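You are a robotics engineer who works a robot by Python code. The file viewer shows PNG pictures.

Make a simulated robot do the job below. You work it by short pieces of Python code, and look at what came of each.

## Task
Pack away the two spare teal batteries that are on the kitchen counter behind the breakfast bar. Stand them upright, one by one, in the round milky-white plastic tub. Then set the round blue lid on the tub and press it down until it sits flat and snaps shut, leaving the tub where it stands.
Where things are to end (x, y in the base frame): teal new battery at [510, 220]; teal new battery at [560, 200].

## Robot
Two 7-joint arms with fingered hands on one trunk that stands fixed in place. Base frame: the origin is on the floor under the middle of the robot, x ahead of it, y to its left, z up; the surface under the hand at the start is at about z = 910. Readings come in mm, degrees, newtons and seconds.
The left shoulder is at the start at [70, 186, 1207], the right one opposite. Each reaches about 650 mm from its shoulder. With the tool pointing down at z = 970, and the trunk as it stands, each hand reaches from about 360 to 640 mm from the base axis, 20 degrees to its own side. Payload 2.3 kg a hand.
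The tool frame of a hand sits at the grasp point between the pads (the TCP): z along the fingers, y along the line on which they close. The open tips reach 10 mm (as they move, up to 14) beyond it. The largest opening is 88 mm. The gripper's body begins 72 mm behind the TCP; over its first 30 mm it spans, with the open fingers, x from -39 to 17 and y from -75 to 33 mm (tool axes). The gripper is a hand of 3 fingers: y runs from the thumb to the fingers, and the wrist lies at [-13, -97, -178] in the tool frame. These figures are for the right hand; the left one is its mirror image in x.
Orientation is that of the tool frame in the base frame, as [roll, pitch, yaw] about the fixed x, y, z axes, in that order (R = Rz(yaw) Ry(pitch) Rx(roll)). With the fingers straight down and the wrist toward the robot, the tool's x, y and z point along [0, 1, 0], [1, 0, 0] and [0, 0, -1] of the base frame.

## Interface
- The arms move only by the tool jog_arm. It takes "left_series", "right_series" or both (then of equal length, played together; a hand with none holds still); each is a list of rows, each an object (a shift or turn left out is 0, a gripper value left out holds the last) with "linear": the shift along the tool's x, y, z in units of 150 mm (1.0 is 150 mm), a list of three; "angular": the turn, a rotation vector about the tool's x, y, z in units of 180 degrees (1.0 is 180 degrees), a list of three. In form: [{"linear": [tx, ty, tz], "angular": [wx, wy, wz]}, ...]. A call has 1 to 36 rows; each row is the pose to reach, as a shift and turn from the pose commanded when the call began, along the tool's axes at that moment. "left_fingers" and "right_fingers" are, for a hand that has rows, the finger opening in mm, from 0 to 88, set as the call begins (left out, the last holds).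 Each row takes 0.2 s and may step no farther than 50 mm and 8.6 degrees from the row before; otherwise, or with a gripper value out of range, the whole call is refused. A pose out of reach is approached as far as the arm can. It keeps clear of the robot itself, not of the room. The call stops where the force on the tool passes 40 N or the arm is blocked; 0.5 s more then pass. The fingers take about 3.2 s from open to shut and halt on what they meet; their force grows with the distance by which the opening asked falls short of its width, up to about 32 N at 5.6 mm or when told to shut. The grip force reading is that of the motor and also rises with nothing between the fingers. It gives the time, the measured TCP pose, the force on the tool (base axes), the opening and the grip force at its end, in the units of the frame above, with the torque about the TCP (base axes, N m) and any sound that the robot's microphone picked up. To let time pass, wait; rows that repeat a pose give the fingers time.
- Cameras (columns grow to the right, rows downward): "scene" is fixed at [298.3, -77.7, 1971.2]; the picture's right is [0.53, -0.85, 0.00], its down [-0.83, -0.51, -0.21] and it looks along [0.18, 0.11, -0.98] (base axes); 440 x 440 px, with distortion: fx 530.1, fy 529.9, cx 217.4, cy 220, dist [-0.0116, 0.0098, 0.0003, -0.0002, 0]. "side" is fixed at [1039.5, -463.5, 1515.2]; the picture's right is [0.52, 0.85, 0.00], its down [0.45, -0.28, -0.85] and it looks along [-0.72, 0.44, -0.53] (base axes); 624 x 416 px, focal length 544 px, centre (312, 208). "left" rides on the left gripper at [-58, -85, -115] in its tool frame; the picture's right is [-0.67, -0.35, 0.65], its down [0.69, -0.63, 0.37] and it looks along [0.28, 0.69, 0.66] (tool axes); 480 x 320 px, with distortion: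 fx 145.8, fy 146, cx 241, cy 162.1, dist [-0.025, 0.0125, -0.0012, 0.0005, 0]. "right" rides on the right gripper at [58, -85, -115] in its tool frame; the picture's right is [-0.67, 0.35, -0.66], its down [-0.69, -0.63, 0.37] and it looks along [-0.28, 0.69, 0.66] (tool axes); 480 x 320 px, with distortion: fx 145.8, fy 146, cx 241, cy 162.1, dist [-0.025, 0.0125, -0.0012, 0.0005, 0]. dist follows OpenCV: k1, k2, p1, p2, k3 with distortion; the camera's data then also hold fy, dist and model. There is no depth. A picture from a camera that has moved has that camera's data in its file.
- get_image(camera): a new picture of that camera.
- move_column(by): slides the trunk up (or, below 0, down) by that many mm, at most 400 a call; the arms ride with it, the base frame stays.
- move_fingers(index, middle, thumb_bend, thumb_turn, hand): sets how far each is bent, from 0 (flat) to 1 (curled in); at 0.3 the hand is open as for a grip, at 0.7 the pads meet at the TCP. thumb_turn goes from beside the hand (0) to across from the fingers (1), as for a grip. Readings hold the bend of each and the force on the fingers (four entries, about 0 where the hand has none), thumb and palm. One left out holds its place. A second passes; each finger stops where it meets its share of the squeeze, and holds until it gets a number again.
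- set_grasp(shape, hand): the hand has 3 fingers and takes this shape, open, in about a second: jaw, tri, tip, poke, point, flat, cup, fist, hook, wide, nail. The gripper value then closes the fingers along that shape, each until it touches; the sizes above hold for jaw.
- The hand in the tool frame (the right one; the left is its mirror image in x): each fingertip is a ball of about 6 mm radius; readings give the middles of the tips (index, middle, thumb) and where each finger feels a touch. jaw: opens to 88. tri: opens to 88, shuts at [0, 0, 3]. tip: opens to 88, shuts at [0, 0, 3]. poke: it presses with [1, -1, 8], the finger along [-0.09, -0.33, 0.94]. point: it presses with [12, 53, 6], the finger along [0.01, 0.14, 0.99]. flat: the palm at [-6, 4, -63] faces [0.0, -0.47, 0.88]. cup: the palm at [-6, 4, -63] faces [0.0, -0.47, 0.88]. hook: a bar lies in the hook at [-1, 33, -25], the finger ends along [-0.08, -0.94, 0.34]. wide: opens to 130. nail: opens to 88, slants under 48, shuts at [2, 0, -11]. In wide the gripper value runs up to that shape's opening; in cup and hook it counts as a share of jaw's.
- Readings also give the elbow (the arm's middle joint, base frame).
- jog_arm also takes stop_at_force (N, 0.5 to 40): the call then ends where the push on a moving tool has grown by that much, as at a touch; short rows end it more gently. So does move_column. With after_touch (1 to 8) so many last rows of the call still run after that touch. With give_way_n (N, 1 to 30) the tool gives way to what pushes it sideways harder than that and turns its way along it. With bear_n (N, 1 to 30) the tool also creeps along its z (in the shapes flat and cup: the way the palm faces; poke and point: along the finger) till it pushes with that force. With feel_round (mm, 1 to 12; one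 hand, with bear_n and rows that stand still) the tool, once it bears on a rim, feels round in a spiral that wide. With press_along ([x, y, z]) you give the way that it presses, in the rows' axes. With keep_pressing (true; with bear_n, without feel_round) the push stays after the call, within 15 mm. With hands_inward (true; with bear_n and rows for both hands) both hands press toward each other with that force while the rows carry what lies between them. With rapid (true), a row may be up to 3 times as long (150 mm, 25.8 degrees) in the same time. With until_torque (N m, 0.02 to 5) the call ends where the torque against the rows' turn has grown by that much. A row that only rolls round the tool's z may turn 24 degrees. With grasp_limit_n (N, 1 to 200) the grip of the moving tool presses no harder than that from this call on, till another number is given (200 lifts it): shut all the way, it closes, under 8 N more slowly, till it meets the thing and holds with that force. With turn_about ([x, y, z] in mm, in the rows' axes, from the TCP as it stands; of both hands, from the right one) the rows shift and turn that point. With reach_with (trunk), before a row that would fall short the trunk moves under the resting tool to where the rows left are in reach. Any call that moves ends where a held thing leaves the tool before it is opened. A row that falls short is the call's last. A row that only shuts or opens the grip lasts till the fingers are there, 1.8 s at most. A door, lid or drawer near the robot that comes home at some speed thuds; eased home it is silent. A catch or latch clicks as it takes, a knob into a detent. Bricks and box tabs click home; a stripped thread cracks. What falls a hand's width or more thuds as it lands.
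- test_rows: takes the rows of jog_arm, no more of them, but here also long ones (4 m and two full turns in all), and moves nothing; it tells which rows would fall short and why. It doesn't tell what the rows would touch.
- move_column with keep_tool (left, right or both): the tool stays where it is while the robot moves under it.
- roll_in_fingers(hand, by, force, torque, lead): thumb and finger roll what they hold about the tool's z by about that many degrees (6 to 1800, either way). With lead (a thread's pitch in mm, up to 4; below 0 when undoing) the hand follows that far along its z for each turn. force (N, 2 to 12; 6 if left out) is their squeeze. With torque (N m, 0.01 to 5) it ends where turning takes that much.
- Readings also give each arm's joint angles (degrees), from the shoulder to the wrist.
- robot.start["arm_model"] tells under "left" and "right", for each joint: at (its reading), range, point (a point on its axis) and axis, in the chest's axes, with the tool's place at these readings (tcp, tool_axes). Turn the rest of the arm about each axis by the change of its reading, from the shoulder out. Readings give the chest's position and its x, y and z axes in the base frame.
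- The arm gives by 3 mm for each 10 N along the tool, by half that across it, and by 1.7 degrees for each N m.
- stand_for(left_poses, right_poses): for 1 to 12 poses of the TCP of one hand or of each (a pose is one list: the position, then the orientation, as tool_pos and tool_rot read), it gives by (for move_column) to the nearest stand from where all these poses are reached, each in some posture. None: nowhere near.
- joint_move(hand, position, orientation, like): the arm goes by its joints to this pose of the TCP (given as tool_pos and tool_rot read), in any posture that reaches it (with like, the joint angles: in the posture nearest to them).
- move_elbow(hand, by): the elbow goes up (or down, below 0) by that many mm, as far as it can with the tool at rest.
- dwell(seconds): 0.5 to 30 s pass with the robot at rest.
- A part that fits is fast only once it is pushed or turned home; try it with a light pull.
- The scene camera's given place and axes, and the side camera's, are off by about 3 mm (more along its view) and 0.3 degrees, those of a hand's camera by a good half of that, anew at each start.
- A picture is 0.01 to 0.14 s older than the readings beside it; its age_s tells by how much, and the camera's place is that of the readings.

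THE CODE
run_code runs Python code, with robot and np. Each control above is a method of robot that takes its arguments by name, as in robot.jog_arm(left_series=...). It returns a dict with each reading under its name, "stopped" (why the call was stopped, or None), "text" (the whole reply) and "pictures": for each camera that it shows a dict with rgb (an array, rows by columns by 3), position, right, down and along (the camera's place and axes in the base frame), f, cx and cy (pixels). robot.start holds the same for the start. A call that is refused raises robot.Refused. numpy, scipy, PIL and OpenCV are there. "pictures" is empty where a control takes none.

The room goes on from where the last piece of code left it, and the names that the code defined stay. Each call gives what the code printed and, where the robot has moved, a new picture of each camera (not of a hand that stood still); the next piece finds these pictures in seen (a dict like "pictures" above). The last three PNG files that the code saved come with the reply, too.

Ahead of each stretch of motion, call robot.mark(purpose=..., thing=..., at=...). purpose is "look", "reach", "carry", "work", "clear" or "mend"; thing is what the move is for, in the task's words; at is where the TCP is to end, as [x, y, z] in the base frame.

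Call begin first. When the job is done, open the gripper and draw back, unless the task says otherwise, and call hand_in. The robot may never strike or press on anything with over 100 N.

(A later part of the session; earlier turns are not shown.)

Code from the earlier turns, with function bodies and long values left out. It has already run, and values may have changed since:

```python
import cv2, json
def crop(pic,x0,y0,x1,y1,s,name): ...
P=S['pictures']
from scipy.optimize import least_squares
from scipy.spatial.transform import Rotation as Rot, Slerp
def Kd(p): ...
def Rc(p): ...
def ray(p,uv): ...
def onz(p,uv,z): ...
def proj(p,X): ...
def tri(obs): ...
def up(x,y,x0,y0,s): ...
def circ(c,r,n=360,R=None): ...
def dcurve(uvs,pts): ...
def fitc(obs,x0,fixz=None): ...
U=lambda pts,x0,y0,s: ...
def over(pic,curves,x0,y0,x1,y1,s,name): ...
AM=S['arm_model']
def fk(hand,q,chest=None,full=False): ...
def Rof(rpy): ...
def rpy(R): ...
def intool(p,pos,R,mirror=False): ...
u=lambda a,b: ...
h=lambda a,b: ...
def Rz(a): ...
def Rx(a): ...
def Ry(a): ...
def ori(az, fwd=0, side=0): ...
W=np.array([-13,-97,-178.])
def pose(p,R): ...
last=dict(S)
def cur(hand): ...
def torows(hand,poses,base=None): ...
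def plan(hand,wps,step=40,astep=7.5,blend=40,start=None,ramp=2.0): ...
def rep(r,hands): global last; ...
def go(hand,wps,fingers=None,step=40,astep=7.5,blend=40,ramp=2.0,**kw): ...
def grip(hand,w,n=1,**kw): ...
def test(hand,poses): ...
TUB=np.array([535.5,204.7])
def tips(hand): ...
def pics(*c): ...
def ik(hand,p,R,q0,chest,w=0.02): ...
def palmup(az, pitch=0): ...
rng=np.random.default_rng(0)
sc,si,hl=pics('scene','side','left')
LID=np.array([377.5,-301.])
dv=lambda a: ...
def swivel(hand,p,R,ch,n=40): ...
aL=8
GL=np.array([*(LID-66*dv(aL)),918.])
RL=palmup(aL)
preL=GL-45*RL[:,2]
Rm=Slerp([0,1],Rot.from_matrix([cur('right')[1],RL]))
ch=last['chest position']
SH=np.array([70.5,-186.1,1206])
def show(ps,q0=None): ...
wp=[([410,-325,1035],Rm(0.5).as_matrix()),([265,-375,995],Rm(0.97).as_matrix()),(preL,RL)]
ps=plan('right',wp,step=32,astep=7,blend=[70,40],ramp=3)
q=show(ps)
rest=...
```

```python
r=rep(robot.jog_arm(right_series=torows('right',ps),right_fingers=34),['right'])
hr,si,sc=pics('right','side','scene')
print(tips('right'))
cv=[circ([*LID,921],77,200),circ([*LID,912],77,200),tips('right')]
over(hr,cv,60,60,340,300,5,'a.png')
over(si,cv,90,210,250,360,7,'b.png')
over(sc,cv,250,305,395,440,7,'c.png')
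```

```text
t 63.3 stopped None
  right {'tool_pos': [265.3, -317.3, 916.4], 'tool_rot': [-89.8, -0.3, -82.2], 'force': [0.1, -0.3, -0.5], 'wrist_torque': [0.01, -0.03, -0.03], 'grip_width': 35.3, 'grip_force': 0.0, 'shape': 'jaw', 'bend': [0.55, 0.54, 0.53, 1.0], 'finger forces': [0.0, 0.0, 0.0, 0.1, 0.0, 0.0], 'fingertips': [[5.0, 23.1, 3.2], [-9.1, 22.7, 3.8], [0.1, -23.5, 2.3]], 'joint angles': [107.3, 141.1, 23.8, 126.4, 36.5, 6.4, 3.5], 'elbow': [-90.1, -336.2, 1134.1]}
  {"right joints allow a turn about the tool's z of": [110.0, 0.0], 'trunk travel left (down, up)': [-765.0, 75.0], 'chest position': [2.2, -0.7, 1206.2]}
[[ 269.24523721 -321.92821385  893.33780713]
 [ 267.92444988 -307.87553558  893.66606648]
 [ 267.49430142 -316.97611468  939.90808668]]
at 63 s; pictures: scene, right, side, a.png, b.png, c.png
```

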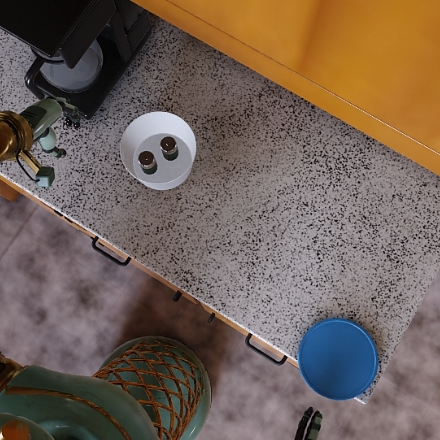

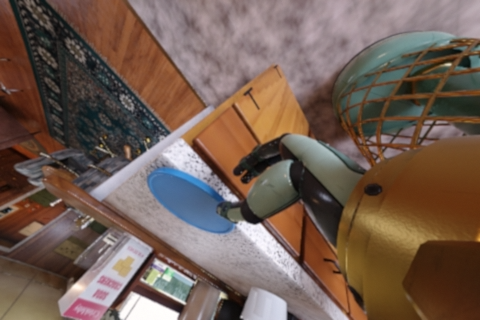

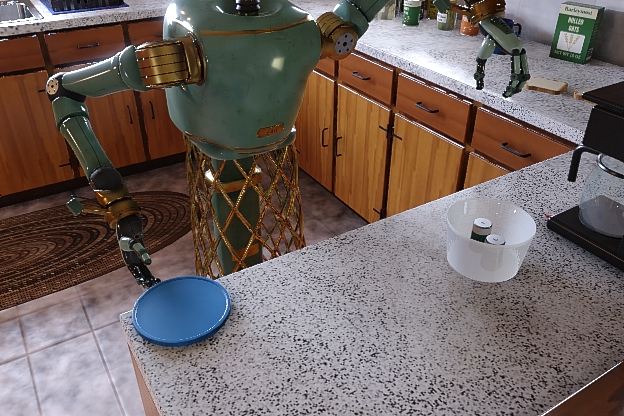

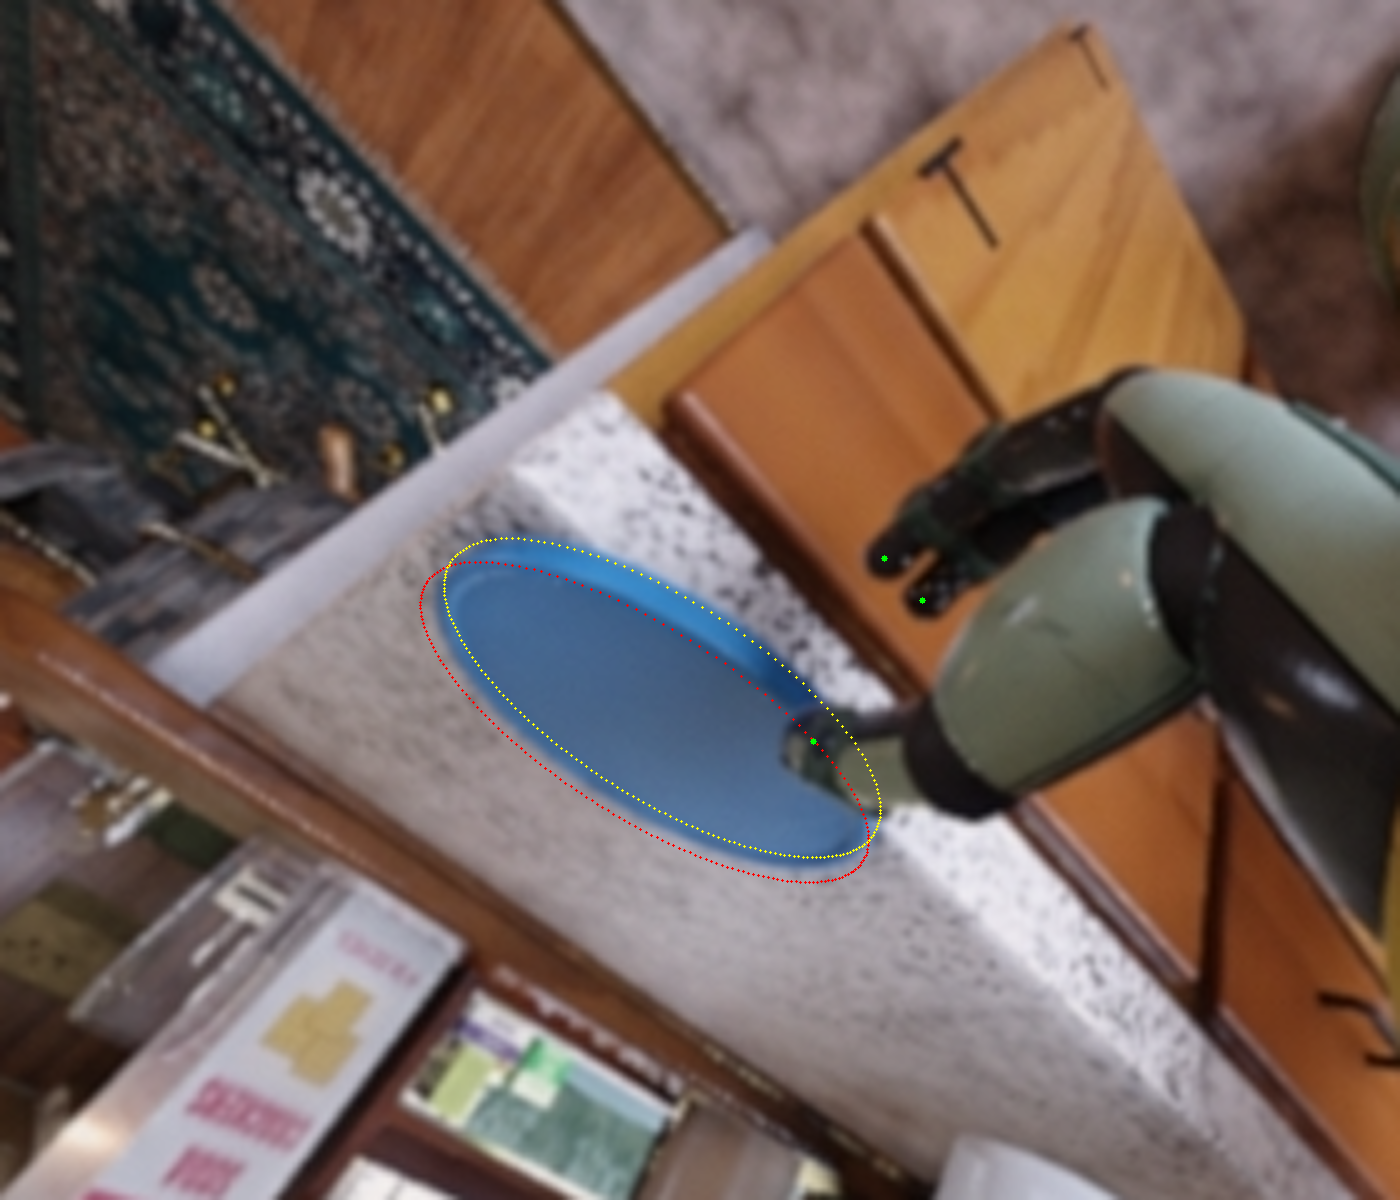

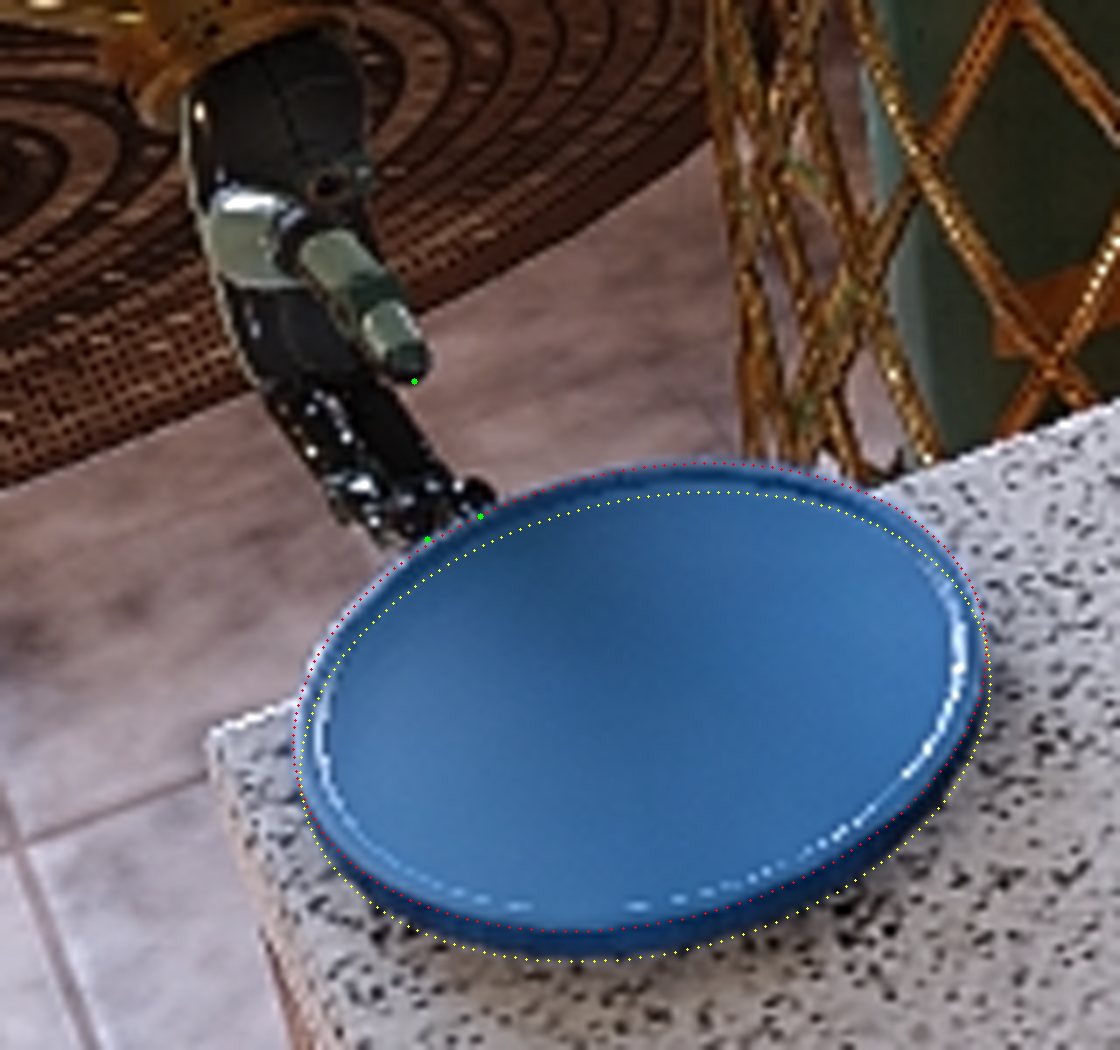

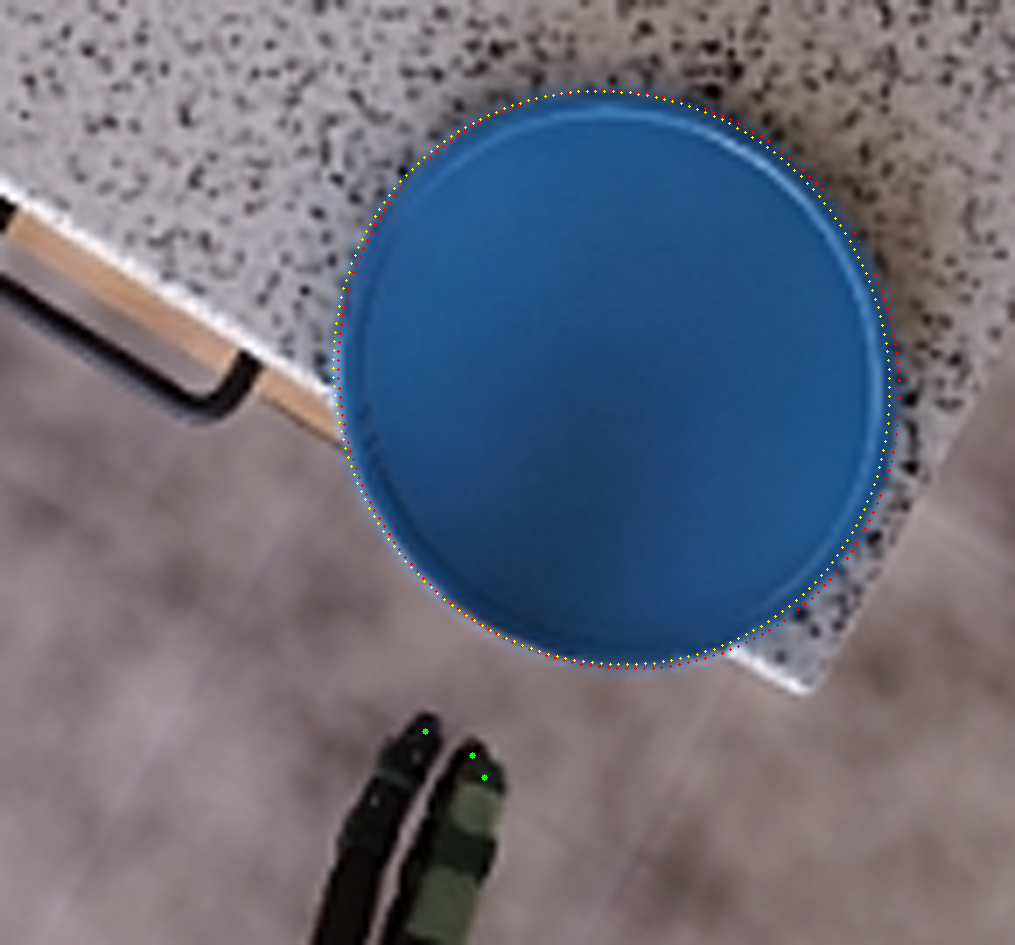

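```python
p,R=cur('right')
r=go('right',[(p+46*RL[:,2]+[0,0,0.3],R)],step=16,fingers=26)
hr,si,sc=pics('right','side','scene')
cv=[circ([*LID,921],77,200),circ([*LID,912],77,200),tips('right')]
over(sc,cv,250,305,395,440,6,'c.png')
if r['stopped'] is None and np.linalg.norm(r['right_force'])<3.5 and max(r['right_finger forces'])<0.6:
    r=grip('right',0,grasp_limit_n=18)
hr,si,sc=pics('right','side','scene')
print(tips('right'))
cv=[circ([*LID,921],77,200),circ([*LID,912],77,200),tips('right')]
over(hr,cv,100,100,320,280,5,'a.png')
over(si,cv,90,210,250,360,7,'b.png')
```

```text
t 64.7 stopped None
  right {'tool_pos': [309.6, -308.8, 918.0], 'tool_rot': [-89.8, -0.3, -82.3], 'force': [-0.3, -0.2, -0.3], 'wrist_torque': [-0.01, -0.02, -0.01], 'grip_width': 24.0, 'grip_force': 0.0, 'shape': 'jaw', 'bend': [0.57, 0.59, 0.59, 1.0], 'finger forces': [0.0, 0.0, 0.0, 0.1, 0.0, 0.0], 'fingertips': [[5.7, 19.7, 3.5], [-9.4, 17.9, 3.0], [0.2, -19.9, 2.7]], 'joint angles': [121.3, 140.1, 20.5, 125.8, 35.0, 18.1, 5.8], 'elbow': [-64.0, -338.2, 1100.3]}
  {"right joints allow a turn about the tool's z of": [170.0, -10.0], 'trunk travel left (down, up)': [-765.0, 75.0], 'chest position': [2.5, -0.5, 1206.2]}
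t 66.9 stopped None
  right {'tool_pos': [310.0, -310.4, 917.8], 'tool_rot': [-89.7, -0.2, -82.2], 'force': [0.2, -0.3, 1.0], 'mean force': [0.01, -0.04, 0.5], 'wrist_torque': [0.06, -0.09, 0.02], 'grip_width': 2.2, 'grip_force': 18.3, 'shape': 'jaw', 'bend': [0.7, 0.71, 0.68, 1.0], 'finger forces': [12.5, 4.6, 0.1, 0.0, 17.3, 0.0], 'fingertips': [[4.0, 5.6, 2.8], [-7.9, 3.7, 1.3], [0.2, -7.0, 2.0]], 'touch': [[3.4, 5.5, -2.8], [-7.8, 2.4, 0.7], [0.9, -3.2, 2.2]], 'joint angles': [121.4, 139.7, 20.3, 125.2, 35.2, 17.4, 5.8], 'elbow': [-58.6, -337.9, 1099.6]}
  {"right joints allow a turn about the tool's z of": [160.0, -10.0], 'trunk travel left (down, up)': [-765.0, 75.0], 'chest position': [2.3, -0.3, 1206.2]}
[[ 313.34861096 -313.99830528  912.2287341 ]
 [ 310.23675144 -302.40685489  914.07930383]
 [ 311.96897776 -310.30745078  924.81103139]]
at 67 s; pictures: scene, right, side, c.png, a.png, b.png
```

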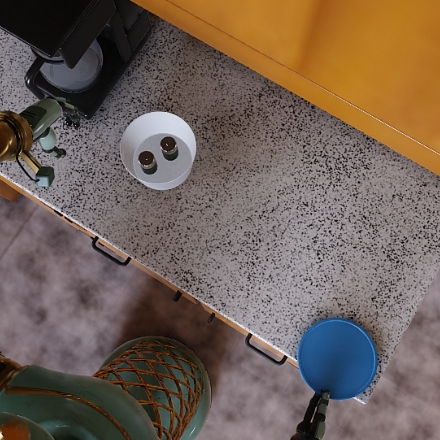

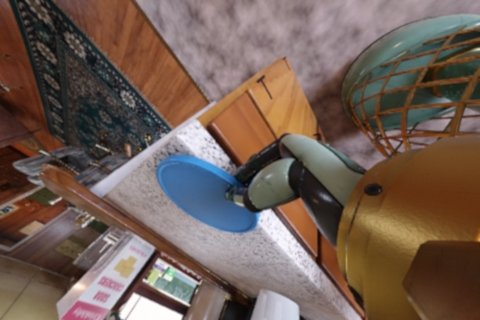

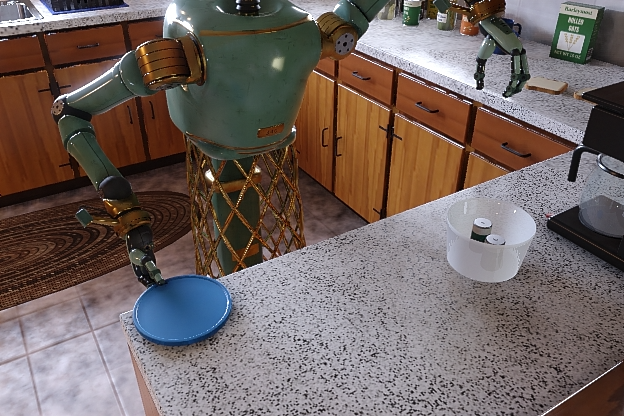

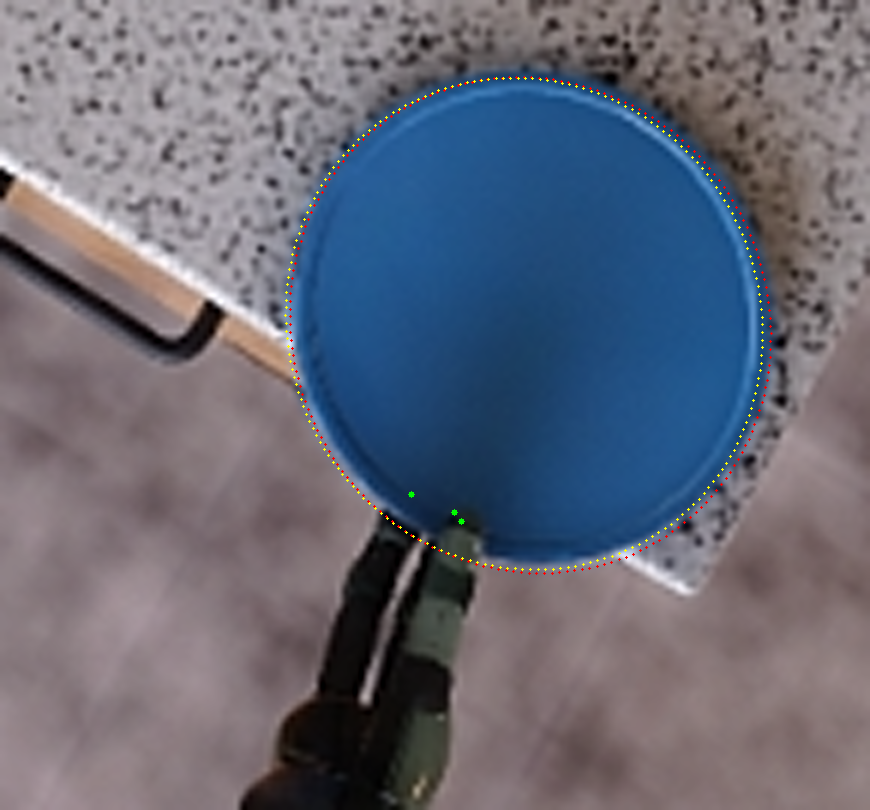

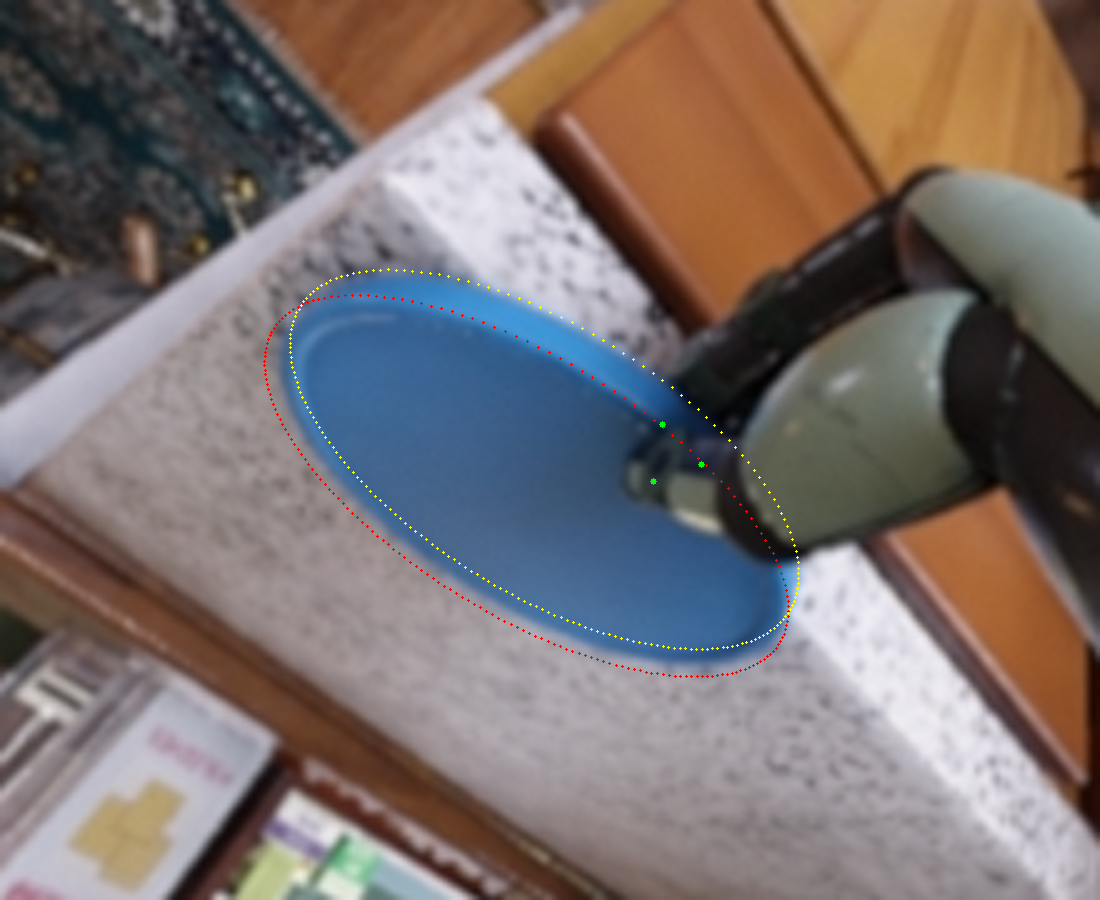

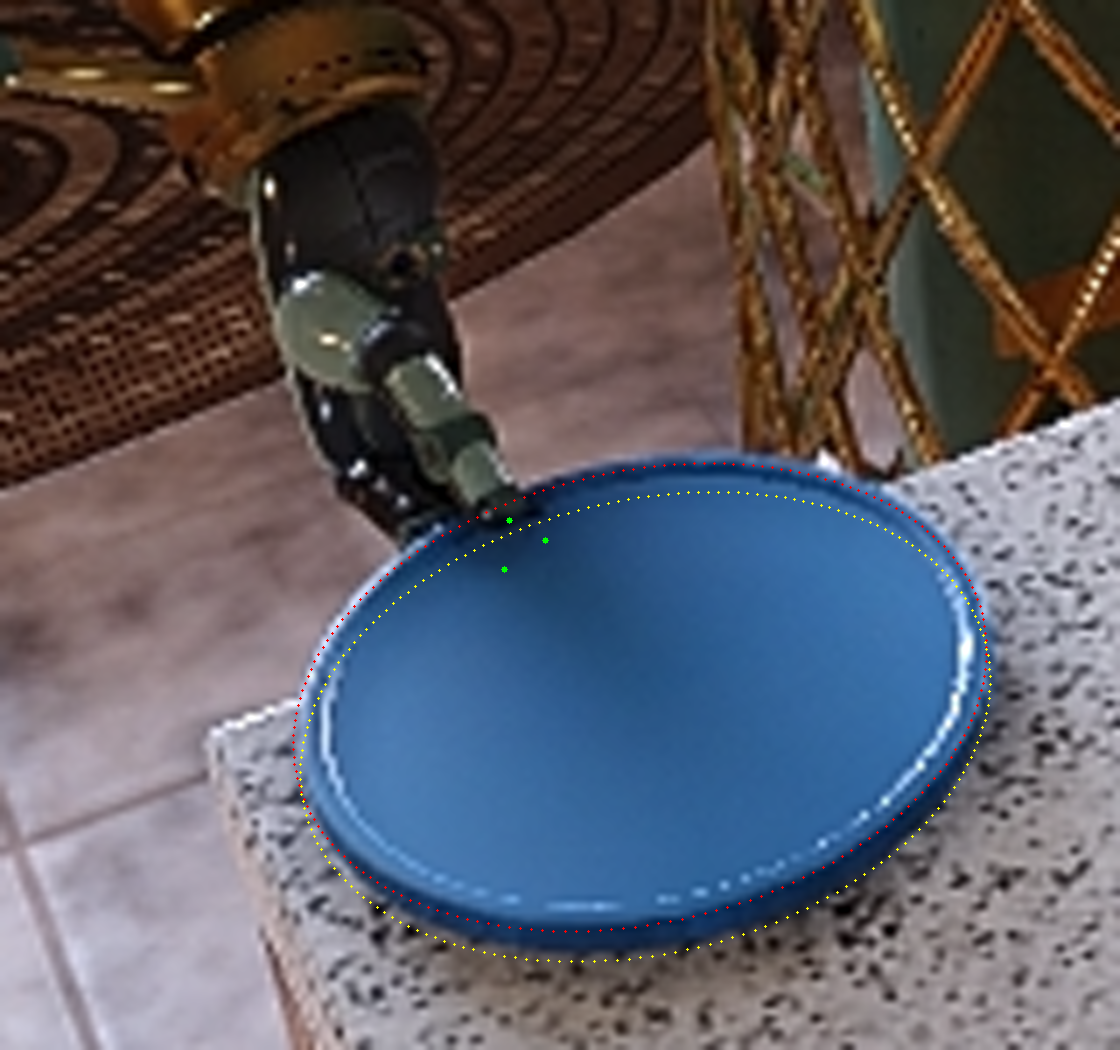

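```python
robot.mark(purpose='carry',thing='round blue lid',at=[476,145,1003])
p,R=cur('right')
r=go('right',[(p+[0,0,26],R)],step=7)
hr,si,sc=pics('right','side','scene')
def bluemask(pic):
    hsv=cv2.cvtColor(np.asarray(pic['rgb']).astype(np.uint8),cv2.COLOR_RGB2HSV)
    return (hsv[...,0]>95)&(hsv[...,0]<115)&(hsv[...,1]>80)&(hsv[...,2]>40)
def blue_edge(pic,near,s=4):
    im=cv2.resize(np.asarray(pic['rgb']).astype(np.uint8),None,fx=s,fy=s,interpolation=cv2.INTER_CUBIC)
    m=bluemask({'rgb':im}).astype(np.uint8)
    m=cv2.morphologyEx(m,cv2.MORPH_CLOSE,np.ones((5,5),np.uint8)); m=cv2.morphologyEx(m,cv2.MORPH_OPEN,np.ones((5,5),np.uint8))
    cs,_=cv2.findContours(m,cv2.RETR_EXTERNAL,cv2.CHAIN_APPROX_NONE)
    u=(proj(pic,near)[0]+.5)*s
    c=max(cs,key=lambda c:cv2.contourArea(c)*(1 if cv2.pointPolygonTest(cv2.convexHull(c),(float(u[0]),float(u[1])),False)>=0 else 0.01))
    hull=cv2.convexHull(c)
    pts=np.array([q for q in c[::6,0] if abs(cv2.pointPolygonTest(hull,(float(q[0]),float(q[1])),True))<0.7*s],float)
    return (pts+.5)/s-.5
def lidR(x): return Rot.from_rotvec(np.radians([x[3],x[4],0])).as_matrix()
def lidcurves(x,r=77.3,t=9): 
    R=lidR(x); return [circ(x[:3],r,120,R),circ(x[:3]-t*R[:,2],r,120,R)]
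def fitlid(pl,x0,r=77.3,t=9):
    E=[blue_edge(p,x0[:3]) for p in pl]
    def f(x):
        out=[]
        for p,e in zip(pl,E):
            uv=proj(p,np.vstack(lidcurves(x,r,t))); idx=cv2.convexHull(uv.astype(np.float32),returnPoints=False)[:,0]
            out.append(dcurve(uv[idx],e))
        return np.concatenate(out)
    s=least_squares(f,np.array(x0,float),loss='soft_l1',f_scale=0.5,diff_step=None,x_scale=1.0)
    return s.x,np.sqrt(np.mean(s.fun**2))
print('start',[np.round(a,2) for a in fitlid([P['scene'],P['side']],[377,-301,921,0.1,0.1])])
print('now',[np.round(a,2) for a in fitlid([sc,si],[380,-301,944,0.1,0.1])],[np.round(a,2) for a in fitlid([sc,si,hr],[380,-301,944,0.1,0.1])])
x,_=fitlid([sc,si,hr],[380,-301,944,0.1,0.1])
cv=lidcurves(x)+[tips('right')]
over(hr,cv,100,100,320,280,5,'a.png')
over(si,cv,90,210,250,360,7,'b.png')
```

```text
t 68.4 stopped None
  right {'tool_pos': [312.4, -311.7, 943.6], 'tool_rot': [-89.8, -0.3, -82.2], 'force': [-0.4, 1.8, 0.6], 'wrist_torque': [-0.02, -0.05, 0.02], 'grip_width': 2.5, 'grip_force': 18.5, 'shape': 'jaw', 'bend': [0.7, 0.71, 0.68, 1.0], 'finger forces': [11.3, 5.0, 0.0, 0.0, 16.1, 0.1], 'fingertips': [[3.7, 5.6, 2.5], [-7.9, 3.7, 1.3], [0.2, -7.0, 2.0]], 'touch': [[4.0, 4.8, -3.2], [-7.9, 1.8, 2.3], [0.3, -2.6, 0.7]], 'joint angles': [116.4, 137.4, 26.4, 131.4, 33.6, 20.6, 12.4], 'elbow': [-64.1, -347.6, 1115.4]}
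  {"right joints allow a turn about the tool's z of": [20.0, -360.0], 'trunk travel left (down, up)': [-765.0, 75.0], 'chest position': [1.0, -0.4, 1204.8]}
start [array([ 3.7760e+02, -3.0085e+02,  9.2164e+02,  2.9000e-01, -9.8000e-01]), np.float64(0.38)]
now [array([ 3.7751e+02, -3.0185e+02,  9.3510e+02, -7.3000e-01,  9.5600e+00]), np.float64(0.4)] [array([ 376.21, -301.63,  932.6 ,   -1.78,   10.6 ]), np.float64(0.92)]
at 68 s; pictures: scene, right, side, a.png, b.png
```

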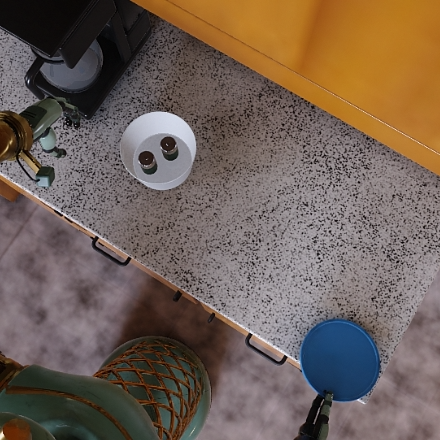

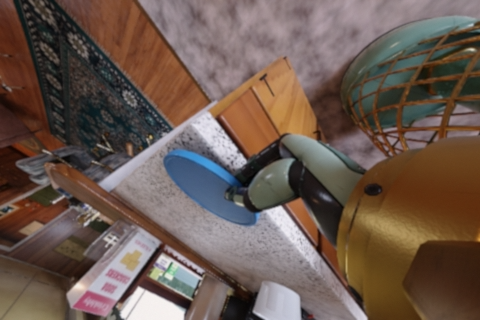

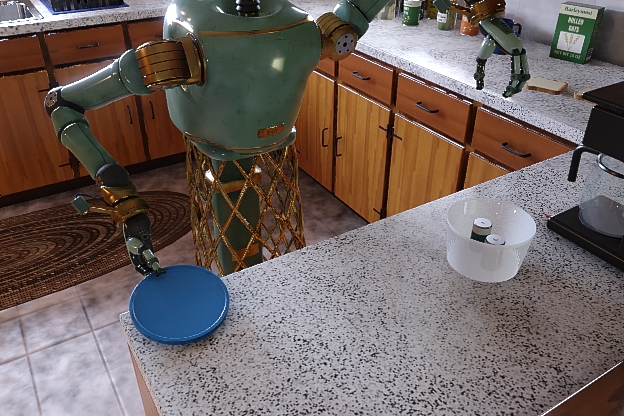

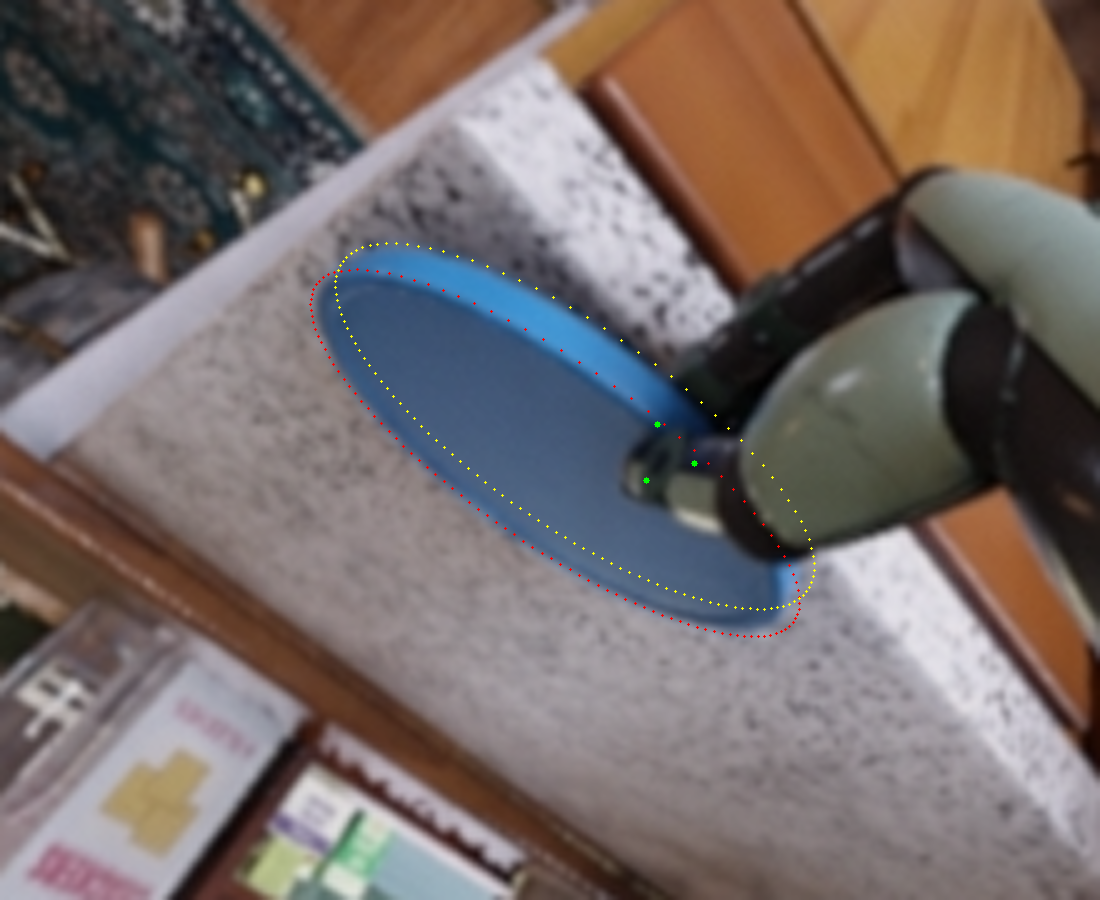

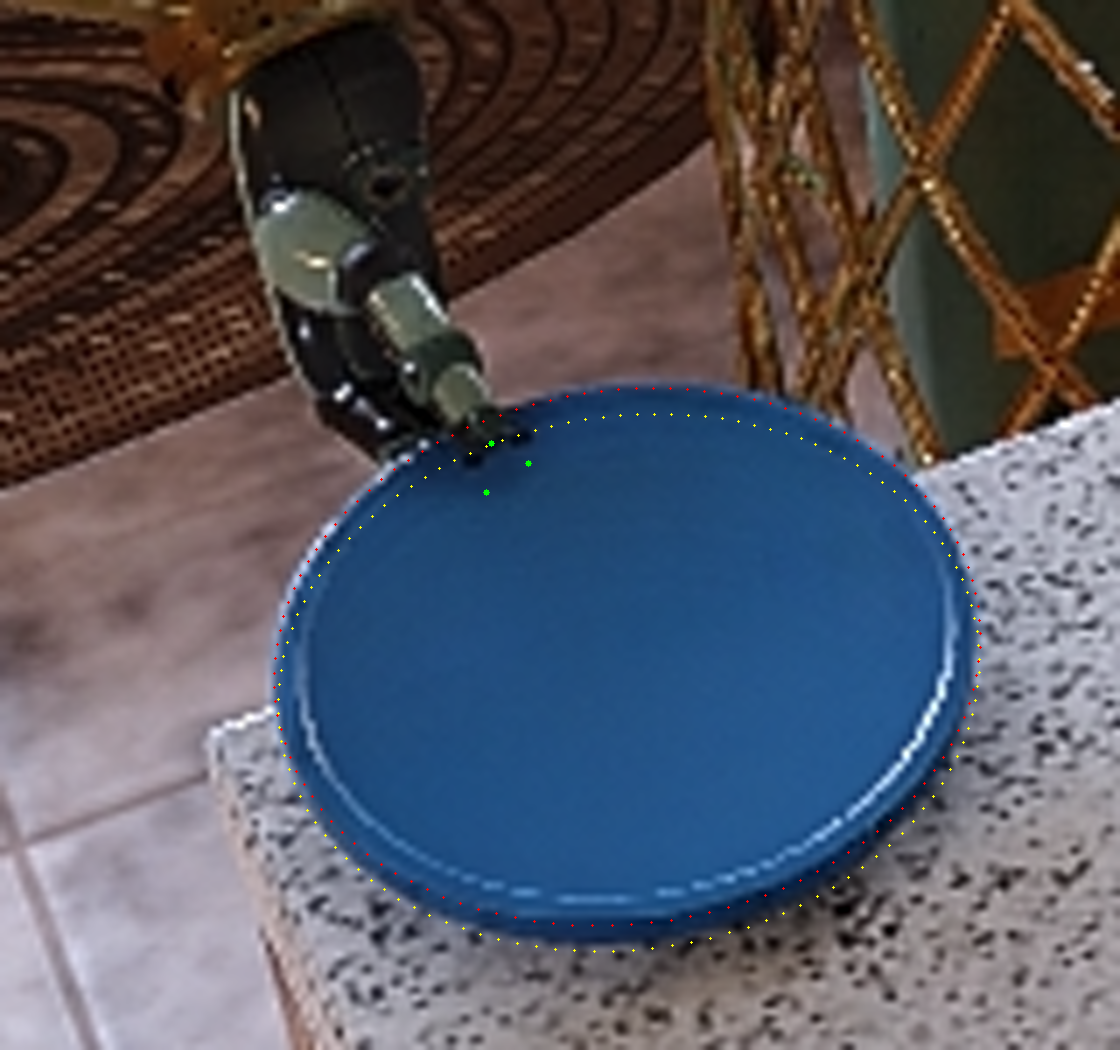

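```python
robot.mark(purpose='mend',thing='round blue lid',at=[316,-310,918])
p,R=cur('right')
r=go('right',[(p-3*RL[:,2]+[0,0,-26],R)],step=8)
r=grip('right',24)
si,sc=pics('side','scene'); x,e=fitlid([sc,si],[378,-301,921,0.1,0.1]); print(np.round(x,1),e)
p,R=cur('right'); print('radial',(x[:2]-p[:2])@dv(aL))
over(sc,lidcurves(x)+[tips('right')],250,305,395,440,6,'c.png')
```

```text
t 70.1 stopped None
  right {'tool_pos': [306.5, -311.3, 917.6], 'tool_rot': [-89.6, -0.2, -82.2], 'force': [-0.1, 0.7, 0.9], 'wrist_torque': [0.06, -0.14, 0.03], 'grip_width': 1.4, 'grip_force': 18.0, 'shape': 'jaw', 'bend': [0.7, 0.71, 0.68, 1.0], 'finger forces': [14.4, 4.5, 0.0, 0.0, 18.2, 0.0], 'fingertips': [[4.3, 5.3, 2.7], [-9.9, 4.8, 3.1], [0.2, -7.0, 2.0]], 'touch': [[3.7, 6.1, -3.2], [-10.3, 2.3, 0.9], [0.2, -2.4, 2.4]], 'joint angles': [120.0, 138.6, 20.1, 125.5, 31.2, 16.0, 10.6], 'elbow': [-60.7, -344.6, 1106.2]}
  {"right joints allow a turn about the tool's z of": [160.0, -10.0], 'trunk travel left (down, up)': [-765.0, 75.0], 'chest position': [0.7, -0.2, 1204.8]}
t 71.5 stopped None
  right {'tool_pos': [308.0, -310.8, 916.3], 'tool_rot': [-89.8, -0.2, -82.3], 'force': [0.1, 0.4, -0.3], 'mean force': [0.12, -0.15, 0.2], 'wrist_torque': [0.01, 0.01, -0.03], 'grip_width': 23.8, 'grip_force': 0.0, 'shape': 'jaw', 'bend': [0.59, 0.6, 0.6, 1.0], 'finger forces': [0.0, 0.1, 0.0, 0.1, 0.0, 0.0], 'fingertips': [[4.8, 19.0, 4.5], [-9.9, 18.5, 3.0], [0.7, -18.8, 3.1]], 'joint angles': [119.9, 138.5, 20.2, 125.6, 31.3, 16.5, 10.7], 'elbow': [-59.8, -344.3, 1101.1]}
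  {"right joints allow a turn about the tool's z of": [160.0, -10.0], 'trunk travel left (down, up)': [-765.0, 75.0], 'chest position': [1.0, -0.5, 1204.8]}
[ 3.748e+02 -3.024e+02  9.216e+02  2.000e-01 -1.000e+00] 0.425891398332485
radial 67.35521029138249
at 71 s; pictures: scene, right, side, c.png
```

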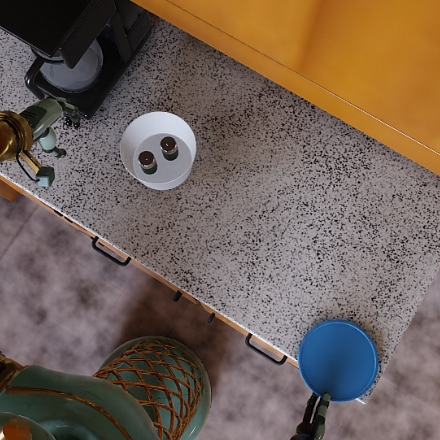

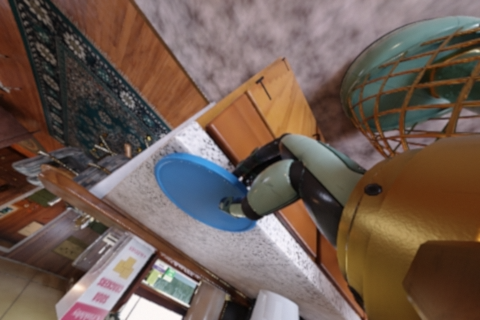

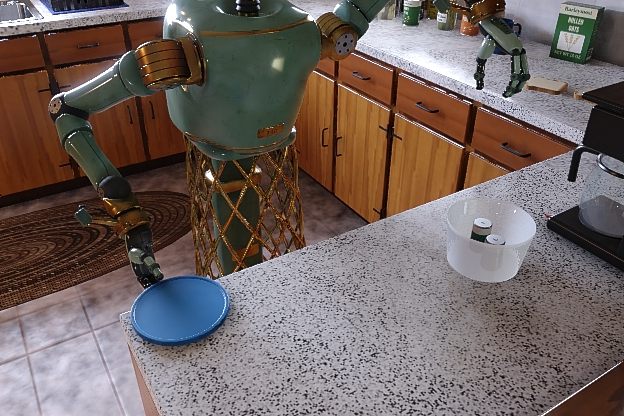

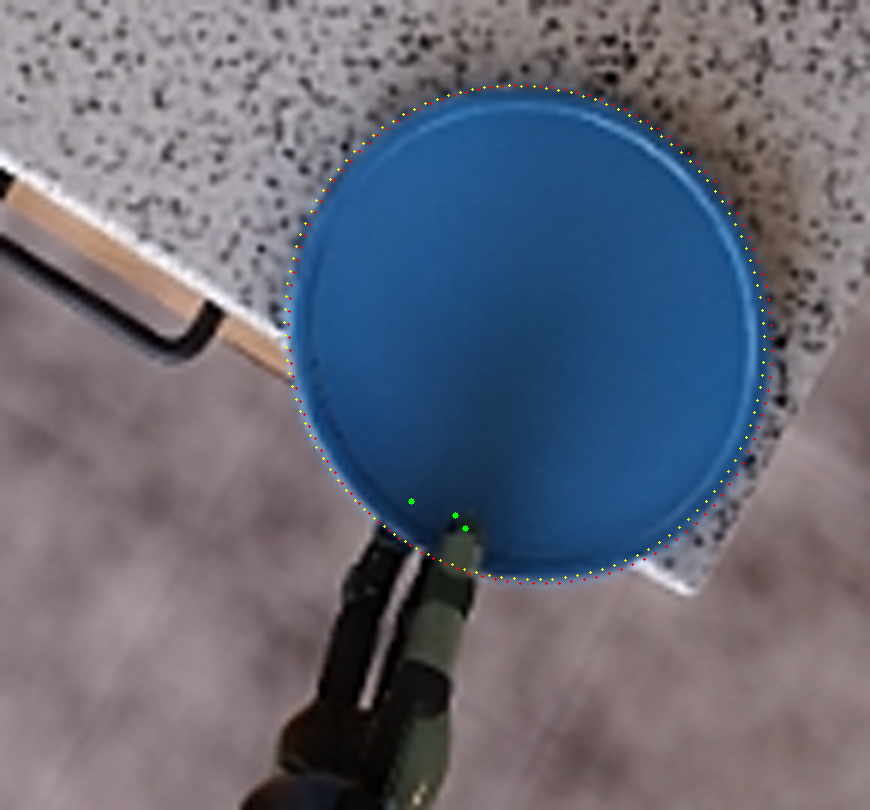

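```python
p,R=cur('right')
r=go('right',[(p+7*RL[:,2]+[0,0,1.0],R)],step=3,ramp=1)
r=grip('right',0,grasp_limit_n=18)
hr,si,sc=pics('right','side','scene'); x,e=fitlid([sc,si],[378,-301,921,0.1,0.1]); np.set_printoptions(suppress=True); print(np.round(x,1),e)
p,R=cur('right'); print('radial',(x[:2]-p[:2])@dv(aL))
cv=lidcurves(x)+[tips('right')]
over(hr,cv,100,100,320,280,5,'a.png')
over(si,cv,90,210,250,360,7,'b.png')
```

```text
t 72.5 stopped None
  right {'tool_pos': [314.6, -310.9, 919.1], 'tool_rot': [-89.8, -0.3, -82.3], 'force': [-0.8, -0.5, 0.5], 'wrist_torque': [0.01, -0.01, 0.01], 'grip_width': 23.9, 'grip_force': 0.0, 'shape': 'jaw', 'bend': [0.59, 0.6, 0.59, 1.0], 'finger forces': [0.0, 0.0, 0.0, 0.0, 0.1, 0.1], 'fingertips': [[4.8, 19.0, 4.5], [-9.9, 18.5, 3.0], [0.7, -18.8, 3.1]], 'joint angles': [121.9, 138.0, 19.7, 125.5, 31.2, 18.0, 11.1], 'elbow': [-57.1, -345.4, 1100.3]}
  {"right joints allow a turn about the tool's z of": [160.0, -10.0], 'trunk travel left (down, up)': [-765.0, 75.0], 'chest position': [1.1, -0.5, 1204.8]}
t 74.2 stopped None
  right {'tool_pos': [314.6, -310.8, 919.4], 'tool_rot': [-89.6, -0.2, -82.1], 'force': [0.0, 0.4, 0.0], 'mean force': [-0.11, 0.01, 0.5], 'wrist_torque': [0.08, -0.12, 0.04], 'grip_width': 0.0, 'grip_force': 18.0, 'shape': 'jaw', 'bend': [0.7, 0.71, 0.69, 1.0], 'finger forces': [14.0, 4.1, 0.0, 0.0, 18.7, 0.0], 'fingertips': [[5.7, 3.4, 4.6], [-8.5, 3.1, 3.4], [0.5, -7.8, 2.3]], 'touch': [[7.8, 5.1, -11.6], [-9.2, -0.9, 3.6], [0.3, -4.4, 2.0]], 'joint angles': [121.8, 138.0, 19.7, 125.5, 31.2, 17.8, 11.1], 'elbow': [-57.1, -345.4, 1100.3]}
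  {"right joints allow a turn about the tool's z of": [160.0, -10.0], 'trunk travel left (down, up)': [-765.0, 75.0], 'chest position': [0.9, -0.4, 1204.8]}
[ 374.3 -302.5  923.3   -0.3    0.1] 0.43760339083274646
radial 60.23036186476178
at 74 s; pictures: scene, right, side, a.png, b.png
```

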